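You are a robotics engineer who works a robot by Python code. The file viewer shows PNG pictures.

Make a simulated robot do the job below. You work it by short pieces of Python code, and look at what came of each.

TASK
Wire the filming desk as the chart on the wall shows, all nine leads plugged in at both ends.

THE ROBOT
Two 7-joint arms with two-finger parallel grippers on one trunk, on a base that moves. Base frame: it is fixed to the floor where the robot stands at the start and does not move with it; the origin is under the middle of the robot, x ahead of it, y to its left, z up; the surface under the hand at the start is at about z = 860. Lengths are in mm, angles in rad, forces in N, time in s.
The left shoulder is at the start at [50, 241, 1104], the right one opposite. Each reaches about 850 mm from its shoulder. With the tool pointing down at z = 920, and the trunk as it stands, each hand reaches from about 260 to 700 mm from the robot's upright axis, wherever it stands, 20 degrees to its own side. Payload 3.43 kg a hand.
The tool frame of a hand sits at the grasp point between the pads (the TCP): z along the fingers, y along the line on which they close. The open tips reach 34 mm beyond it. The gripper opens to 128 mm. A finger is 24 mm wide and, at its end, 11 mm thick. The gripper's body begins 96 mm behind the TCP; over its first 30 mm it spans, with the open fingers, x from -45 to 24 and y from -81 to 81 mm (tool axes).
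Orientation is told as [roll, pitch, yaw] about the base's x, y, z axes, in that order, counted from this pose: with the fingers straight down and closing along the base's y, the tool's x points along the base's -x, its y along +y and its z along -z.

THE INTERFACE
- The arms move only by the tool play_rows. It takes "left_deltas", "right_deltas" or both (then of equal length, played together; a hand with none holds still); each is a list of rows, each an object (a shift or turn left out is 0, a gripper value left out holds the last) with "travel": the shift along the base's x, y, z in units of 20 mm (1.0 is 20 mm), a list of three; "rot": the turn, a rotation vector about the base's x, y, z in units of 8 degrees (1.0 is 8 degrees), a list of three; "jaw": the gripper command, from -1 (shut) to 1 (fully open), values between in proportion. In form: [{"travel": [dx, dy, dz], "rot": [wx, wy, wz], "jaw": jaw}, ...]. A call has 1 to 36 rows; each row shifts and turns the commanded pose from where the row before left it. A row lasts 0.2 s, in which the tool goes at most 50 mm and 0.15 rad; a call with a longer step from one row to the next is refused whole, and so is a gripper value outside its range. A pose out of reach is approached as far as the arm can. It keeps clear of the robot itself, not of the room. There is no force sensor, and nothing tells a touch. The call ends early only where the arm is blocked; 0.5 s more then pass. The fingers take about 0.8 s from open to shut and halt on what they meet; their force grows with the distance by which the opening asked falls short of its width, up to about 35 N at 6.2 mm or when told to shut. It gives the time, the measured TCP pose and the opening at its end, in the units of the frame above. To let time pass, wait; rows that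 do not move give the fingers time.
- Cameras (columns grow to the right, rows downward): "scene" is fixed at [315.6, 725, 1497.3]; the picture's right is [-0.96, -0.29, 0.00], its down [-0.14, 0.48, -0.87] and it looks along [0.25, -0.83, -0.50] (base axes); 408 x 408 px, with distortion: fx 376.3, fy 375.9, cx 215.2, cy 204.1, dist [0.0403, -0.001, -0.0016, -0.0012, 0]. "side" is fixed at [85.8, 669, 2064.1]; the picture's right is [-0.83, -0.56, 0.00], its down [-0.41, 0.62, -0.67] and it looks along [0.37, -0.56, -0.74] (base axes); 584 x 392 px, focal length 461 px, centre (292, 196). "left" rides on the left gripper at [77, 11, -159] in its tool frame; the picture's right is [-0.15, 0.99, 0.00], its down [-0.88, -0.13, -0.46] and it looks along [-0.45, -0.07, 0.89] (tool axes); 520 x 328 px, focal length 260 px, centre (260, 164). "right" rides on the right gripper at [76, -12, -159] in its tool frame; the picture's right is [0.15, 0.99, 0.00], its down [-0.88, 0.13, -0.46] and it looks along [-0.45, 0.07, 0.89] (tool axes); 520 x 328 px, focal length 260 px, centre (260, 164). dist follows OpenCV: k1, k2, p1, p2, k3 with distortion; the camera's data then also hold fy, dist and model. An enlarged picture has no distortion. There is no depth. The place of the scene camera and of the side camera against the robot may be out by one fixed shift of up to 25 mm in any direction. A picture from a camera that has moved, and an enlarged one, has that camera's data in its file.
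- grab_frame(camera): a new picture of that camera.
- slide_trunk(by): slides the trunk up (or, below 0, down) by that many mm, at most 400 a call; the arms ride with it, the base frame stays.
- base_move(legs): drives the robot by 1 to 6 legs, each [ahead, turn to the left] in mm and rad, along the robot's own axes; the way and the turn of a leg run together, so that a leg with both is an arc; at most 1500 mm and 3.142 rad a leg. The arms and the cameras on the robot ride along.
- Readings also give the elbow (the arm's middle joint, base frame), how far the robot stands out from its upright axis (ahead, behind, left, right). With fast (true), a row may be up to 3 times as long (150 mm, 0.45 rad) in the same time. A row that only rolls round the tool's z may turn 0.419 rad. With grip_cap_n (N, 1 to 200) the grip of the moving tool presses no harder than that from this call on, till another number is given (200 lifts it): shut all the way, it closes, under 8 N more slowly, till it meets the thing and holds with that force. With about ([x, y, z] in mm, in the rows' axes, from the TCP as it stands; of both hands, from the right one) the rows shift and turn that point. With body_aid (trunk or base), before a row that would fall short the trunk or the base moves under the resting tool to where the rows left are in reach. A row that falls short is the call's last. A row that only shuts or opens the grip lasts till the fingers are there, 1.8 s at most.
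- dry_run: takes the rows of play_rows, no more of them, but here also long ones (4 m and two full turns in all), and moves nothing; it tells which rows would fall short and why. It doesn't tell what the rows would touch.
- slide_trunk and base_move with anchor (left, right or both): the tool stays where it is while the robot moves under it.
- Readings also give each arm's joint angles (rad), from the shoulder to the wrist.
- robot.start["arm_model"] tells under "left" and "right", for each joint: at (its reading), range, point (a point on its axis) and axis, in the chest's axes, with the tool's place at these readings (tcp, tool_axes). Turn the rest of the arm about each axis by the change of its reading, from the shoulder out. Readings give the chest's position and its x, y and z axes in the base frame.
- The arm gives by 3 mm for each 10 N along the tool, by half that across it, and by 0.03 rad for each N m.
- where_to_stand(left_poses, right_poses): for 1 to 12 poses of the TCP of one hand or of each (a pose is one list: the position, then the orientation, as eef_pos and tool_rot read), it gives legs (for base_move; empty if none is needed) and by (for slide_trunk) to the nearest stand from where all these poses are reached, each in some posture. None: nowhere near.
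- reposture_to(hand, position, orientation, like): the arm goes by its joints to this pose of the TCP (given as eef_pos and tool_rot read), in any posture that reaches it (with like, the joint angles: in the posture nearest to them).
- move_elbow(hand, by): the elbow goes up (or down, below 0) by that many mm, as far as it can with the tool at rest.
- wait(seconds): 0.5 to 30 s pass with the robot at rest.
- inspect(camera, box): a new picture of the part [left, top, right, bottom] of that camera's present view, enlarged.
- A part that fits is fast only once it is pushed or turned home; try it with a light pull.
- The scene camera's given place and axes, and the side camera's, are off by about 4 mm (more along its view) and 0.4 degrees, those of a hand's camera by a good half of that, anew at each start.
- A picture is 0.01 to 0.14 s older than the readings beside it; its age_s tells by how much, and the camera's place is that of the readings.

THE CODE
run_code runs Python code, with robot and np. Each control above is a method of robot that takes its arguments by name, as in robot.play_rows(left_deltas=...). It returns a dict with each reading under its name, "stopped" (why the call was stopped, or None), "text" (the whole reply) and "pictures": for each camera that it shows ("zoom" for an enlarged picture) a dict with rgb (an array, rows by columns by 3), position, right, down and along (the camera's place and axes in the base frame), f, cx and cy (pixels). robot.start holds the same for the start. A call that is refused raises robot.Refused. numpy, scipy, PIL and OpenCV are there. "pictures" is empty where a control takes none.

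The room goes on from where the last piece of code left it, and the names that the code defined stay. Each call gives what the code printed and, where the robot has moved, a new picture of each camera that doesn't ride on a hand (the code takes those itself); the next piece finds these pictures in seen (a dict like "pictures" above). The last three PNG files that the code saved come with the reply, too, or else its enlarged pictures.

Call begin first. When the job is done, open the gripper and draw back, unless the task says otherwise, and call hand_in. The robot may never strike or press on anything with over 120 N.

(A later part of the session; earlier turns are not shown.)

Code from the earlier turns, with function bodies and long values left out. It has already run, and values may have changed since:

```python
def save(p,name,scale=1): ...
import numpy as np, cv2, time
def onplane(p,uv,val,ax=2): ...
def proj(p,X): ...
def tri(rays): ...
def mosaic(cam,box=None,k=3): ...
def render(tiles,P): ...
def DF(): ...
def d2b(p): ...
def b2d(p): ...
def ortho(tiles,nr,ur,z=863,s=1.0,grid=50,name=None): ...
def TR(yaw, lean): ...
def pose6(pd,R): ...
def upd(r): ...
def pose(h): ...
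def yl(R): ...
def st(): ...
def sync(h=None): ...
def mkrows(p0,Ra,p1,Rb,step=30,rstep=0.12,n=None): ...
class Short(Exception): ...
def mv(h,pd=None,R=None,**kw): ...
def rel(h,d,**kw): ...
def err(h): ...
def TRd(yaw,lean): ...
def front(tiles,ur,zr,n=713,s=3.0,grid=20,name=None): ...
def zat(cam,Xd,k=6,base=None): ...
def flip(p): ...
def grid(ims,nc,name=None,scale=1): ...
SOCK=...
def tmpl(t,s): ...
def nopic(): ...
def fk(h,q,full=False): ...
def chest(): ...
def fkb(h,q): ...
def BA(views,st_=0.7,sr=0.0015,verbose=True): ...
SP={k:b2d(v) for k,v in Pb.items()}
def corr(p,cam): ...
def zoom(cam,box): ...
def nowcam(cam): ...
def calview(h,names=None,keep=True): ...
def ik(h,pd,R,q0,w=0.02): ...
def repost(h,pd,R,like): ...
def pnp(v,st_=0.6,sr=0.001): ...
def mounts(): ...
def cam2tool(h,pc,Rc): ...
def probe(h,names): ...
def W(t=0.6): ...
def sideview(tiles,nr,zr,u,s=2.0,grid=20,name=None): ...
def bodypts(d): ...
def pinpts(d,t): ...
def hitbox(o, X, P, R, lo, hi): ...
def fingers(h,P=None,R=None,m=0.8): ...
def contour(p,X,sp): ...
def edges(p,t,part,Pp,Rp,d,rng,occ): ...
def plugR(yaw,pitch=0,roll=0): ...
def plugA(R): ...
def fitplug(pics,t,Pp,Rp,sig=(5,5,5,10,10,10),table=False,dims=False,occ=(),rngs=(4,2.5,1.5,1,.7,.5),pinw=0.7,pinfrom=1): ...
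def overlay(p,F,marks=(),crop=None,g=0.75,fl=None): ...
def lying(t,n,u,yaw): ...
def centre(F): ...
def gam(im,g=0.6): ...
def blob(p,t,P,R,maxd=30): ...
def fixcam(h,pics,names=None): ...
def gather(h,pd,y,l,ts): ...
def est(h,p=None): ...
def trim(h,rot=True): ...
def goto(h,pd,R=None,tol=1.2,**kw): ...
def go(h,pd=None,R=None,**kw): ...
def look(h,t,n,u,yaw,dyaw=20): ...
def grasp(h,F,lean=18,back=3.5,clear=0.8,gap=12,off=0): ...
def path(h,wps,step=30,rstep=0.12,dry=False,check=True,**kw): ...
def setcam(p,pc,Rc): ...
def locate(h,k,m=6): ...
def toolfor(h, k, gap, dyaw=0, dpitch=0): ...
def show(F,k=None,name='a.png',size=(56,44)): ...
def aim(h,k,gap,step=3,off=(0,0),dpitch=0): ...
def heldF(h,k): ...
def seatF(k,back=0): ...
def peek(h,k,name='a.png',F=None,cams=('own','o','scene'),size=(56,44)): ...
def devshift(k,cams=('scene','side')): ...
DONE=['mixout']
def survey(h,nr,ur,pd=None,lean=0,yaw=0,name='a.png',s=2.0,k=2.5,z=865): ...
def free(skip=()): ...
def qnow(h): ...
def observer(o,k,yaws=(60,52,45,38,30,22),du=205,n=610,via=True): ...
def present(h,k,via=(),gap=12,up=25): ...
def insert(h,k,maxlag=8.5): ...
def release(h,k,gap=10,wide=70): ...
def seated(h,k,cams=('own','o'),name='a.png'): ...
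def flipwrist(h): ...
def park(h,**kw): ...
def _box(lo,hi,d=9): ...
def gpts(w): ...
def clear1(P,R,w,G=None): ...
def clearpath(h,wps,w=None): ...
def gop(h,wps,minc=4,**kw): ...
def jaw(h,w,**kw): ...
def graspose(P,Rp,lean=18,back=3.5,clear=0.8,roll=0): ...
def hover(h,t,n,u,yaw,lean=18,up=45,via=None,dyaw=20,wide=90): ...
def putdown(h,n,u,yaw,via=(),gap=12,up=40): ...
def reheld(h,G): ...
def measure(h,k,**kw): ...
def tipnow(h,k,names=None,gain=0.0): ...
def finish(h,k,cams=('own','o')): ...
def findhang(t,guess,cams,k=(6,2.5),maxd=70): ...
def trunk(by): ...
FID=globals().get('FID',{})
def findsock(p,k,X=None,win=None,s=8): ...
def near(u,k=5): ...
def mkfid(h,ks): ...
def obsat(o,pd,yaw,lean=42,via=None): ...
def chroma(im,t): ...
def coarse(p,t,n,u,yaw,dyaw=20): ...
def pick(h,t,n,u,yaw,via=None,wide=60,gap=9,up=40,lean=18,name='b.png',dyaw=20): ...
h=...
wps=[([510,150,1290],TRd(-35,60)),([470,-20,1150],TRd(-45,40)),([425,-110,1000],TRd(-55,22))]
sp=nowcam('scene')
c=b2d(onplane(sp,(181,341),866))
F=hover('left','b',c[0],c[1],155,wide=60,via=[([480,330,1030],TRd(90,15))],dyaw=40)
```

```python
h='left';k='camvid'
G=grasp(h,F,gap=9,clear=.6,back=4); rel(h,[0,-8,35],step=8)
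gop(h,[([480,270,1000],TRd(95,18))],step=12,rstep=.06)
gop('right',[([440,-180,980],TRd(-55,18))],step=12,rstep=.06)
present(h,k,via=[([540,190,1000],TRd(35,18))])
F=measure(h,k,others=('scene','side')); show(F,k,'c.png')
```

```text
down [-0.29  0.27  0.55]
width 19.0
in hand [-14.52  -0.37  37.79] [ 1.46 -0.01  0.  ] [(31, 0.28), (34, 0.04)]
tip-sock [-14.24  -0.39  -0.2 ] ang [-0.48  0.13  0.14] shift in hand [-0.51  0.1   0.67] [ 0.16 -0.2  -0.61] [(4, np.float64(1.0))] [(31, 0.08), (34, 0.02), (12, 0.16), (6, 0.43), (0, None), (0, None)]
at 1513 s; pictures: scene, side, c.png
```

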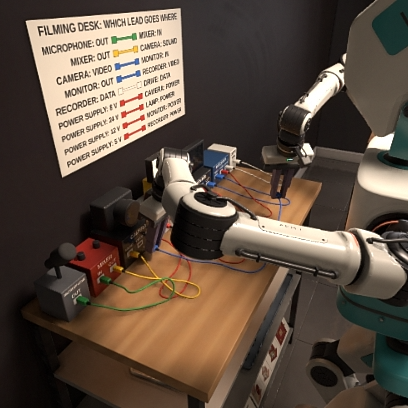

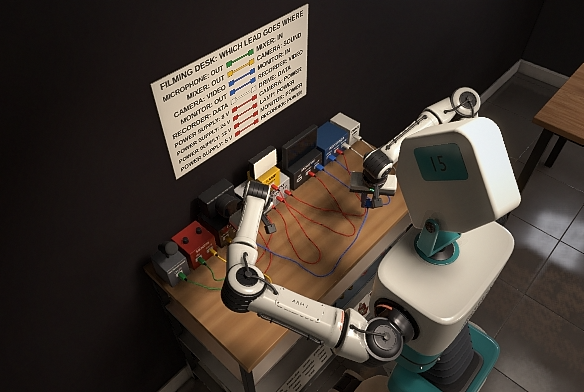

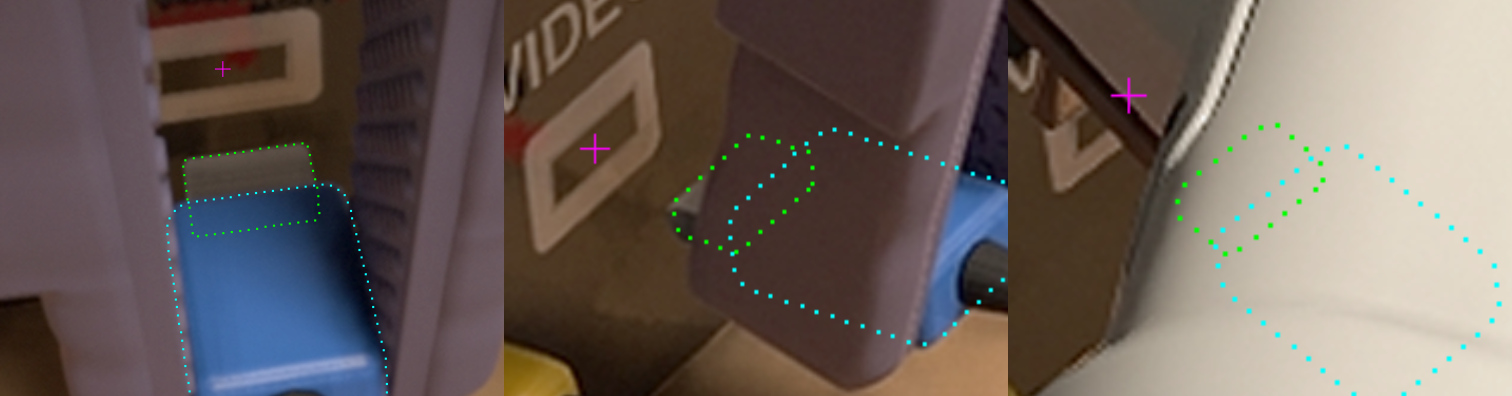

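```python
if insert(h,k):
    release(h,k,wide=50); seated(h,k,('own','scene'))
    gop(h,[([590,170,1020],TRd(0,25)),([530,250,975],TRd(0,42))])
    h='right';k='monin'
    present(h,k,via=[([480,-170,1010],TRd(-30,18)),([570,-160,1000],TRd(-5,18))])
    F=measure(h,k,others=('scene','side')); show(F,k,'c.png')
else: peek(h,k,cams=('own','scene'))
```

```text
(-9.2 0.5 0.1|-2.3|3) (-4.1 0.4 0.1|0.2|3) (-0.9 0.1 -0.9|0.8|3) (-3.9 -0.1 -0.9|0.5|3) (-1.7 -0.2 0.2|-0.3|3) (0.4 -0.2 0.8|-1.1|3) (2.0 -0.0 0.8|-1.3|3) (2.3 -0.1 0.8|-3.0|3) (3.7 -0.2 0.7|-3.5|3) (6.7 -0.1 0.7|-3.5|3) (8.7 -0.1 0.7|-4.4|3) (8.7 -0.1 0.7|-6.3|3) (8.7 -0.1 0.8|1.4|3) (8.7 -0.1 0.7|-0.5|3) home 8.65 of 9.2 holds
camvid seat [ 0.13 -0.11  0.16] [0.55 0.55 0.67] [(88, 0.08), (64, 0.18)]
tip-sock [-11.64   0.93   0.38] ang [-0.1  -0.06 -0.19] shift in hand [ 0.3  -0.01 -0.18] [ 0.   -0.04  0.02] [(3, np.float64(0.6))] [(30, 0.07), (33, 0.05), (1, 0.37), (19, 0.24), (3, 0.23), (10, 0.16)]
at 1544 s; pictures: scene, side, a.png, c.png
```

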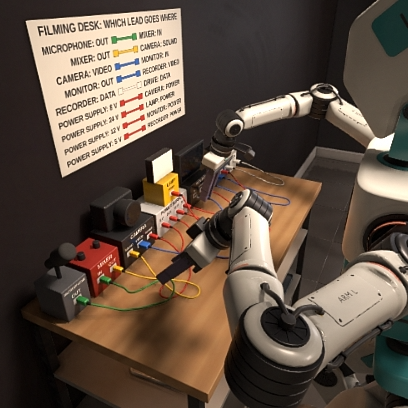

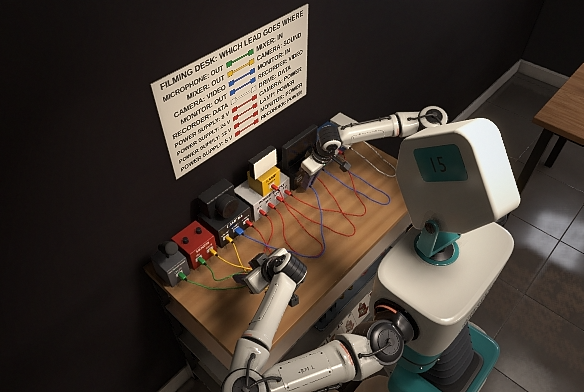

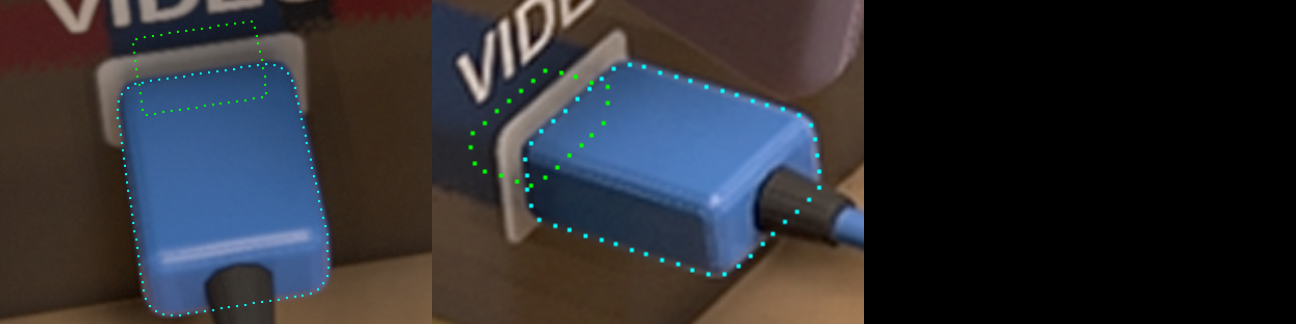

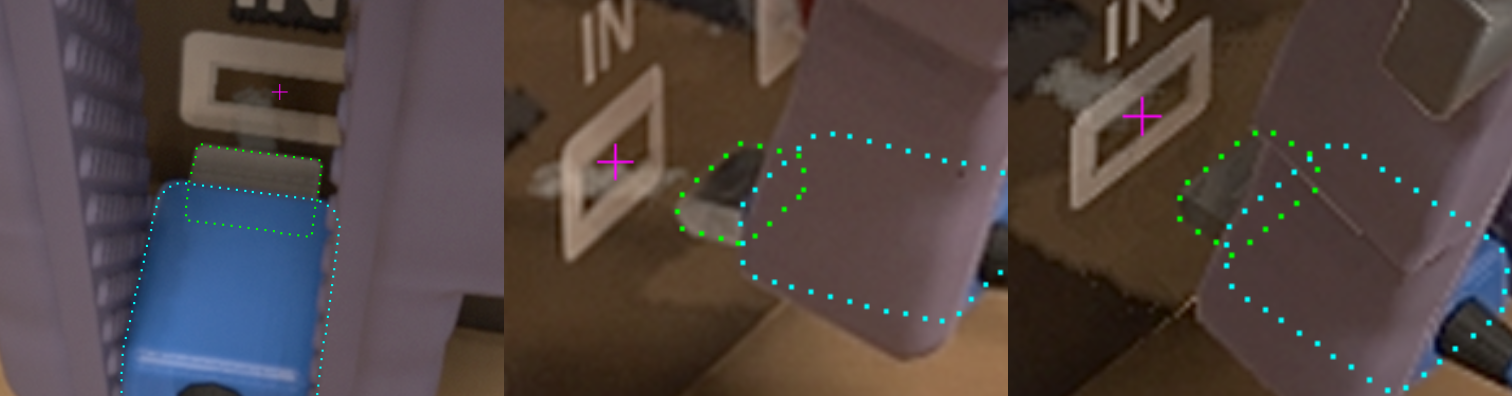

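```python
if insert(h,k):
    release(h,k,wide=50); seated(h,k,('own','scene')); park('right'); park('left'); print(sorted(DONE),len(DONE))
else: peek(h,k,cams=('own','scene'))
```

```text
(-7.3 0.0 -0.2|-0.2|3) (-4.1 0.4 -1.2|0.1|3) (-0.6 -0.0 -0.2|0.9|3) (1.2 -0.5 0.1|-0.0|3) (2.1 -0.4 0.2|-1.0|4) (2.8 -0.2 0.1|-2.3|4) (4.3 0.0 0.1|-2.7|4) (5.4 0.1 0.1|-4.6|4) (8.4 0.1 0.0|-3.7|4) (9.3 0.0 0.0|-4.8|4) (9.3 0.0 -0.1|-6.4|4) (9.4 0.0 0.1|1.8|4) (9.4 0.0 0.1|-0.3|4) home 9.3 of 9.2 holds
monin seat [0.04 0.04 0.14] [-0.55 -0.58 -3.09] [(87, 0.09), (66, 0.08)]
['campow', 'camsnd', 'camvid', 'drive', 'lamp', 'mic', 'mixin', 'mixout', 'monin', 'monout', 'monpow', 'recdat', 'recpow', 'recvid', 'v12', 'v24', 'v5', 'v8'] 18
at 1571 s; pictures: scene, side, a.png
```

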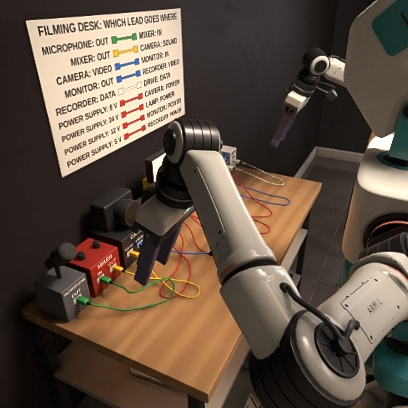

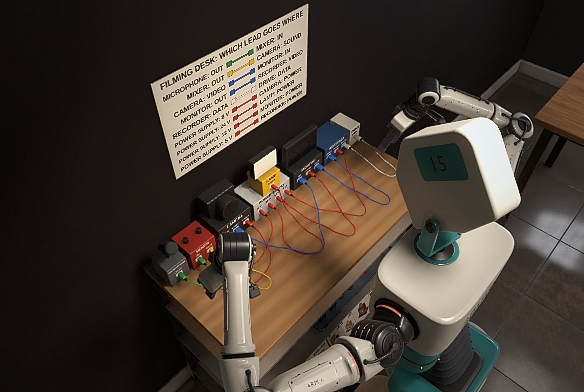

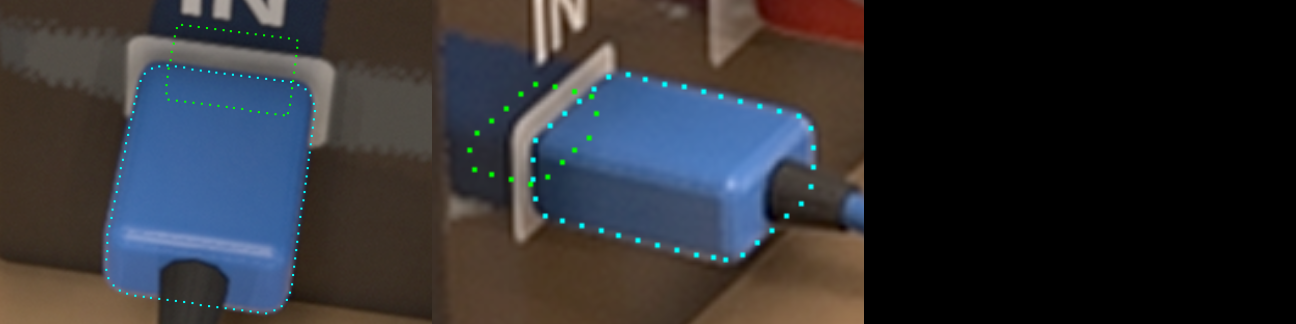

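```python
jaw('left',128); jaw('right',128)
PICS={k:[] for k in SOCK}
def shots(h,pd,yaw,lean,ks):
    if not path(h,[(pd,TRd(yaw,lean))],dry=True): return
    go(h,pd,TRd(yaw,lean)); W()
    v=calview(h,sorted(FID,key=lambda s:abs(SP[s][1]-pd[1]))[:8],keep=False); pc,Rc,x,mm=pnp(v); occ=fingers(h); print(len(v['obs']),round(mm,1))
    for k in ks:
        c=SP[k]-[12,0,0]
        if any(hitbox(pc,d2b(c)[None],*b)[0] for b in occ): continue
        PICS[k].append(setcam(zat(h,c,float(np.clip(np.linalg.norm(d2b(c)-pc)/60,3,6))),pc,Rc))
L1=['mic','mixin','mixout']; L2=['camsnd','camvid','campow']; L3=['v8','v24','v12','v5','lamp']; R1=['monin','monpow','monout']; R2=['recvid','recpow','recdat','drive']
shots('left',[630,305,1070],0,8,L1); shots('left',[630,140,1070],0,8,L2); shots('left',[620,-10,1090],0,22,L3); park('left')
shots('right',[630,-205,1070],0,8,R1); shots('right',[630,-400,1060],0,8,R2); shots('right',[650,-470,1010],60,20,['recdat','recpow']); shots('right',[660,-560,990],70,25,['drive']); park('right')
go('left',[470,470,1000],TRd(0,35)); go('right',[470,-450,1130],TRd(0,25)); W(1)
ims=[]
for k in SOCK:
    F=seatF(k,.2); c=SP[k]-[12,0,0]; pics=PICS[k]+[zat('scene',c,6),zat('side',c,6)]
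    G=fitplug(pics,F['t'],F['P'],F['R'],sig=(3,.3,.3,6,3,2),pinw=0,rngs=(2,1.2,.7,.5)); print(k,b2d(G['P'])-SP[k],plugA(G['R']).round(1),[q[0] for q in G['q']])
    ims.append(overlay(pics[0],dict(F,d=F['d']*[1,1,1,1,.01,1,1,.001]),crop=(d2b(c),(36,42))))
grid(ims,6,'a.png',.75)
```

```text
left dry: every row is in reach
5 0.5
left dry: every row is in reach
5 0.2
left dry: every row is in reach
8 1.3
right dry: every row is in reach
5 0.8
right dry: every row is in reach
6 0.9
right dry: every row is in reach
3 0.6
right dry: right hand would fall short: row 1 (row 1: joint 4 at its end (1 is at the shoulder); short by 53.0 mm and 0.122 rad; no clear posture reaches the last pose from here; it does with the base 200.0 mm ahead and 0.0 to the left; it does with the tool turned by [-0.227, -0.419, -0.227] rad about the base axes; with body_aid the robot looks for a place from which the rows are in reach)
mic [ 0.1  -0.07  0.21] [-0.1 -0.4 -0.9] [76, 76, 65]
mixin [ 0.3  -0.1  -0.12] [-0.6 -0.6  0.5] [75, 74, 64]
mixout [-0.49  0.09 -0.04] [ 0.8 -0.5 -2.6] [67, 67, 56]
camsnd [-0.57  0.16  0.16] [-0.1 -0.8 -2.5] [66, 66, 55]
camvid [ 0.2  -0.18  0.02] [ 0.5 -0.3 -1.2] [91, 82, 72]
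campow [-0.21 -0.03  0.11] [ 0.3 -0.5 -0.1] [67, 64, 55]
v8 [ 0.13 -0.17 -0.27] [-1.9 -0.6 -3.9] [71, 61, 54]
v24 [ 0.18 -0.22 -0.13] [-0.1  0.1  4. ] [68, 60, 53]
v12 [-0.29 -0.39 -0.21] [  0.7  -1.6 -10.2] [69, 58, 50]
v5 [-0.21 -0.26 -0.13] [ 0.1 -1.6 -6.5] [69, 53, 51]
monin [0.13 0.08 0.13] [-0.3 -1.1 -2.4] [88, 64, 65]
monpow [-0.6  -0.14  0.28] [ 1.5 -2.4 -4.1] [66, 54, 51]
monout [-0.01  0.06  0.26] [ 0.9  0.5 -1.3] [91, 62, 63]
recvid [0.01 0.14 0.03] [ 0.  -0.  -2.3] [89, 59, 62]
recpow [-0.4   0.01  0.22] [ 1.  -1.4  3.4] [66, 69, 49, 49]
recdat [-0.59 -0.07  0.25] [ 0.9 -2.9  2.1] [51, 58, 19, 29]
drive [-0.51 -0.14  0.05] [ 0.2 -0.2 -0.5] [21, 25, 20]
lamp [ 0.08 -0.   -0.02] [-0.4  0.5  1.3] [65, 62, 55]
at 1598 s; pictures: scene, side, a.png
```

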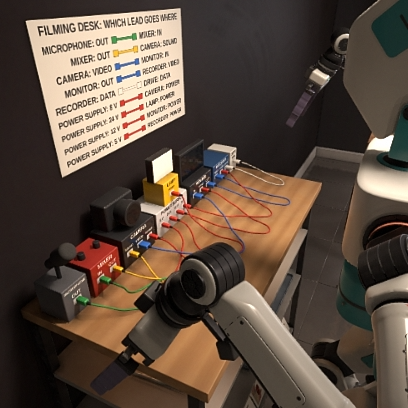

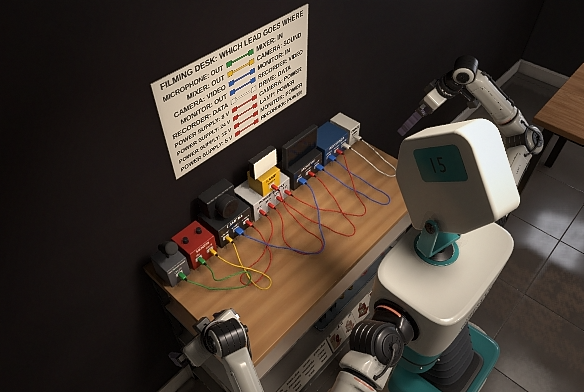

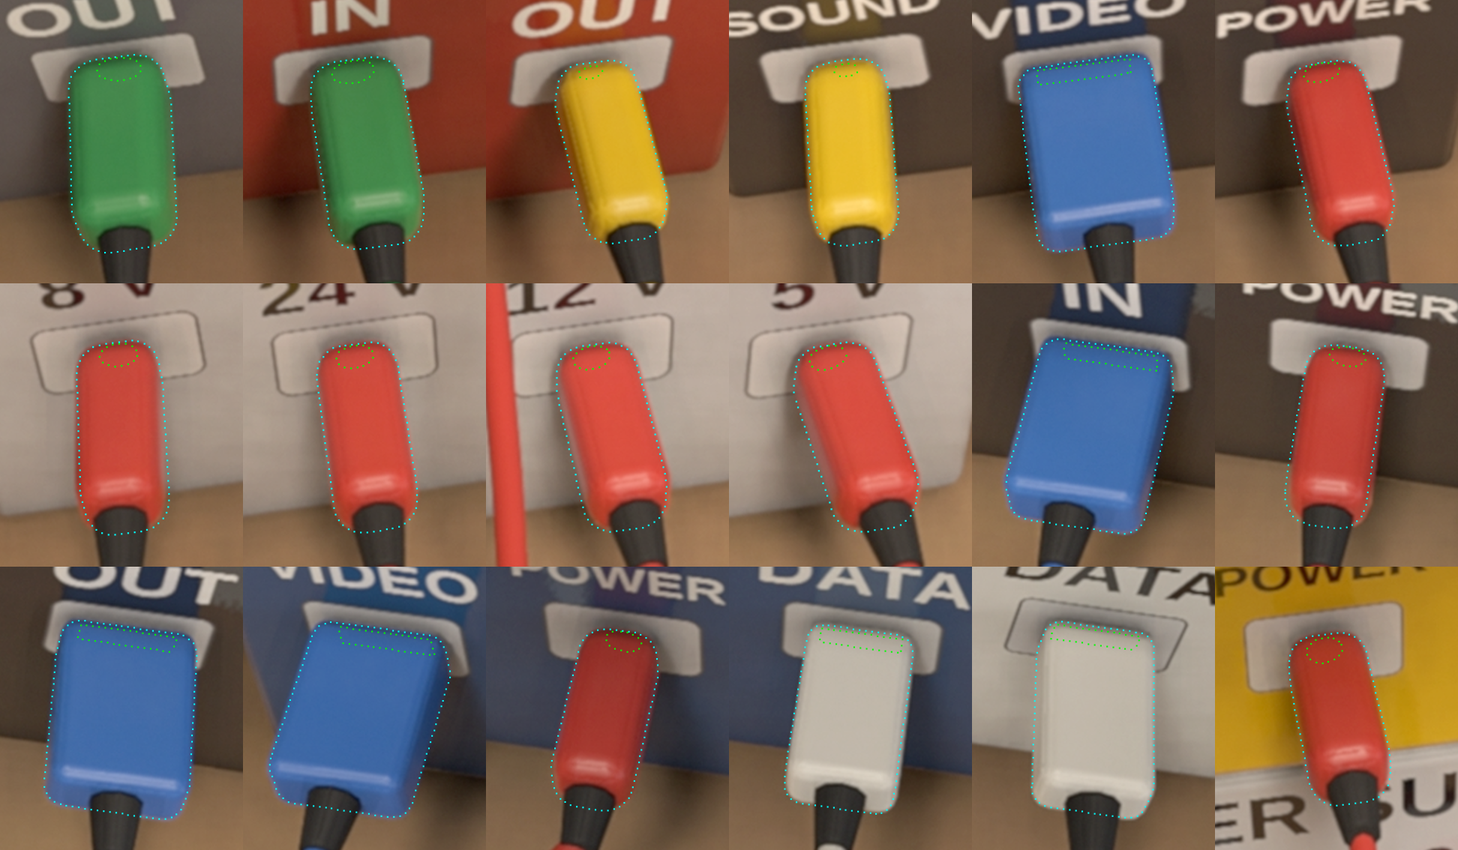

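```python
go('left',[430,480,1120],TRd(0,25)); W(5)
sc=mosaic('scene',[15,0,200,185],k=4); ch=front(sc,(-330,330),(1080,1480),n=825,s=1.3,grid=0); save(ch,'a.png')
sd=mosaic('side',[130,100,430,380],k=4); ortho(sd,(370,800),(-530,420),z=880,s=1.6,grid=0,name='b.png'); st()
```

```text
left d [ 430.29  478.82 1119.8 ] yaw,lean,roll [ 0.32 25.04 -0.31] w 127.5 q [ 2.42  1.59 -1.56  1.89 -1.44  1.97 -2.8 ] elb [ 141.  552. 1114.]
right d [ 470.22 -452.1  1131.4 ] yaw,lean,roll [ 0.33 24.87  0.21] w 127.6 q [ 2.4   1.44 -1.62  1.83  1.72 -1.89  0.4 ] elb [ 170. -545. 1146.]
clock 1604.0 chest [78.0, -13.7, 1101.1] base [76.8, -10.7, -0.16] stopped None
at 1604 s; pictures: scene, side, a.png, b.png
```

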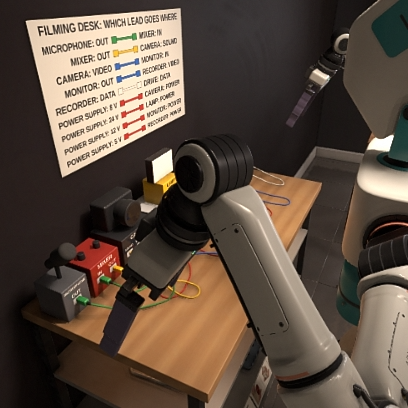

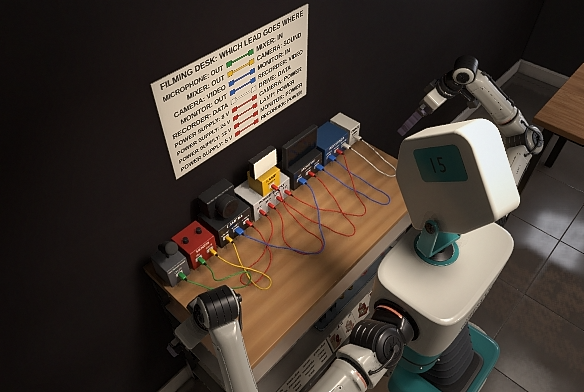

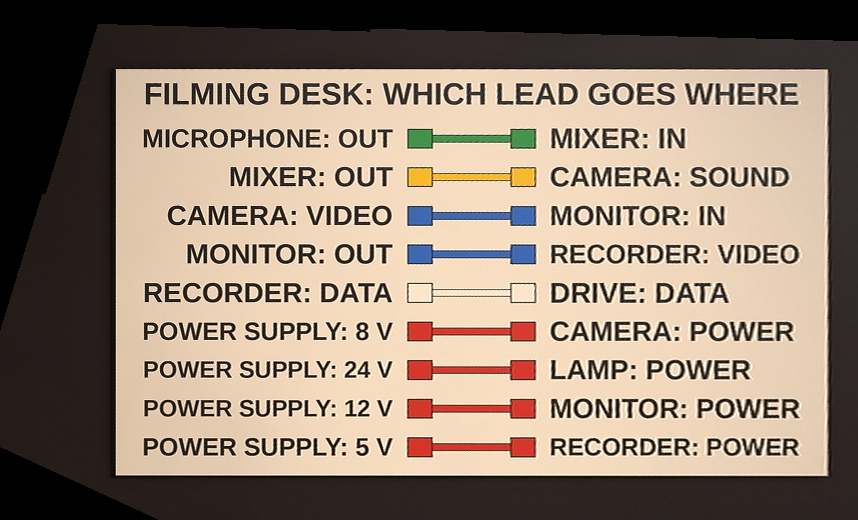

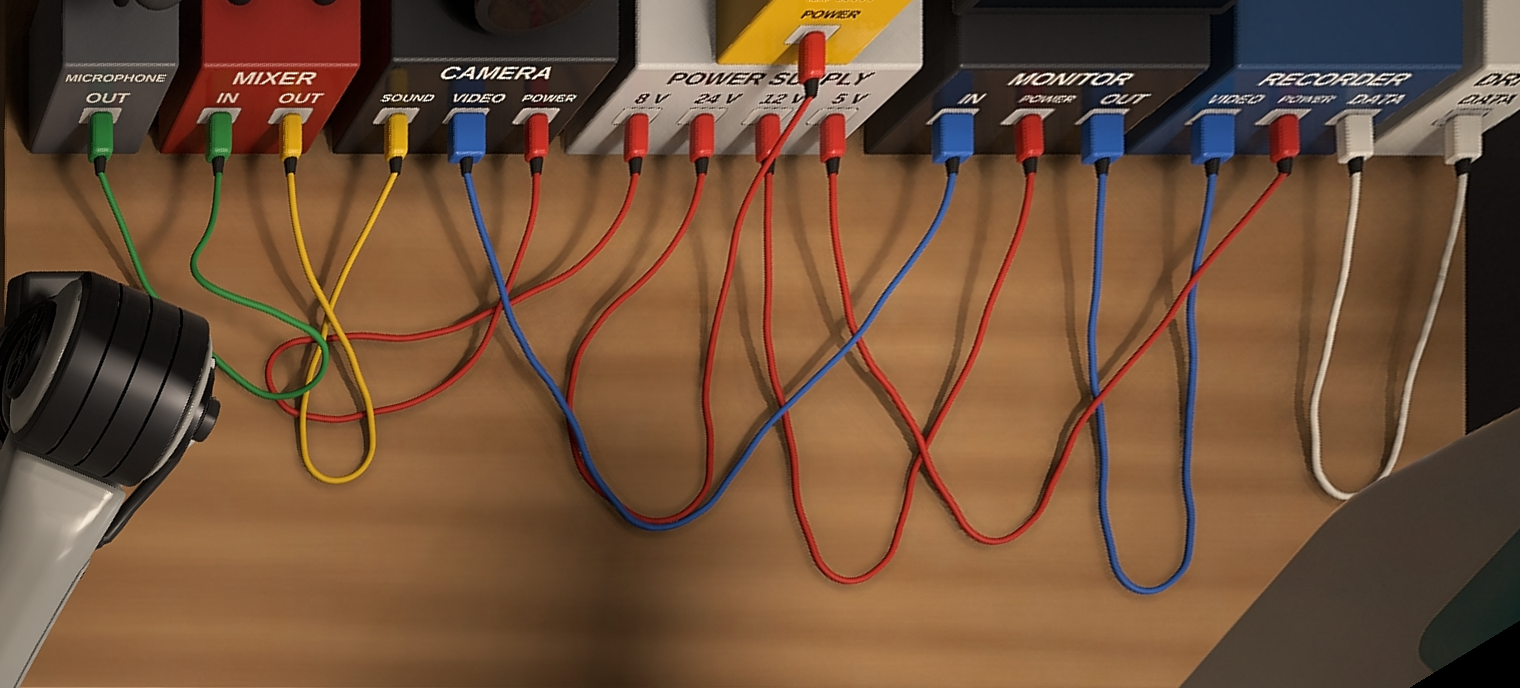

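Request:
hand_in()

```text
Handed in.
```

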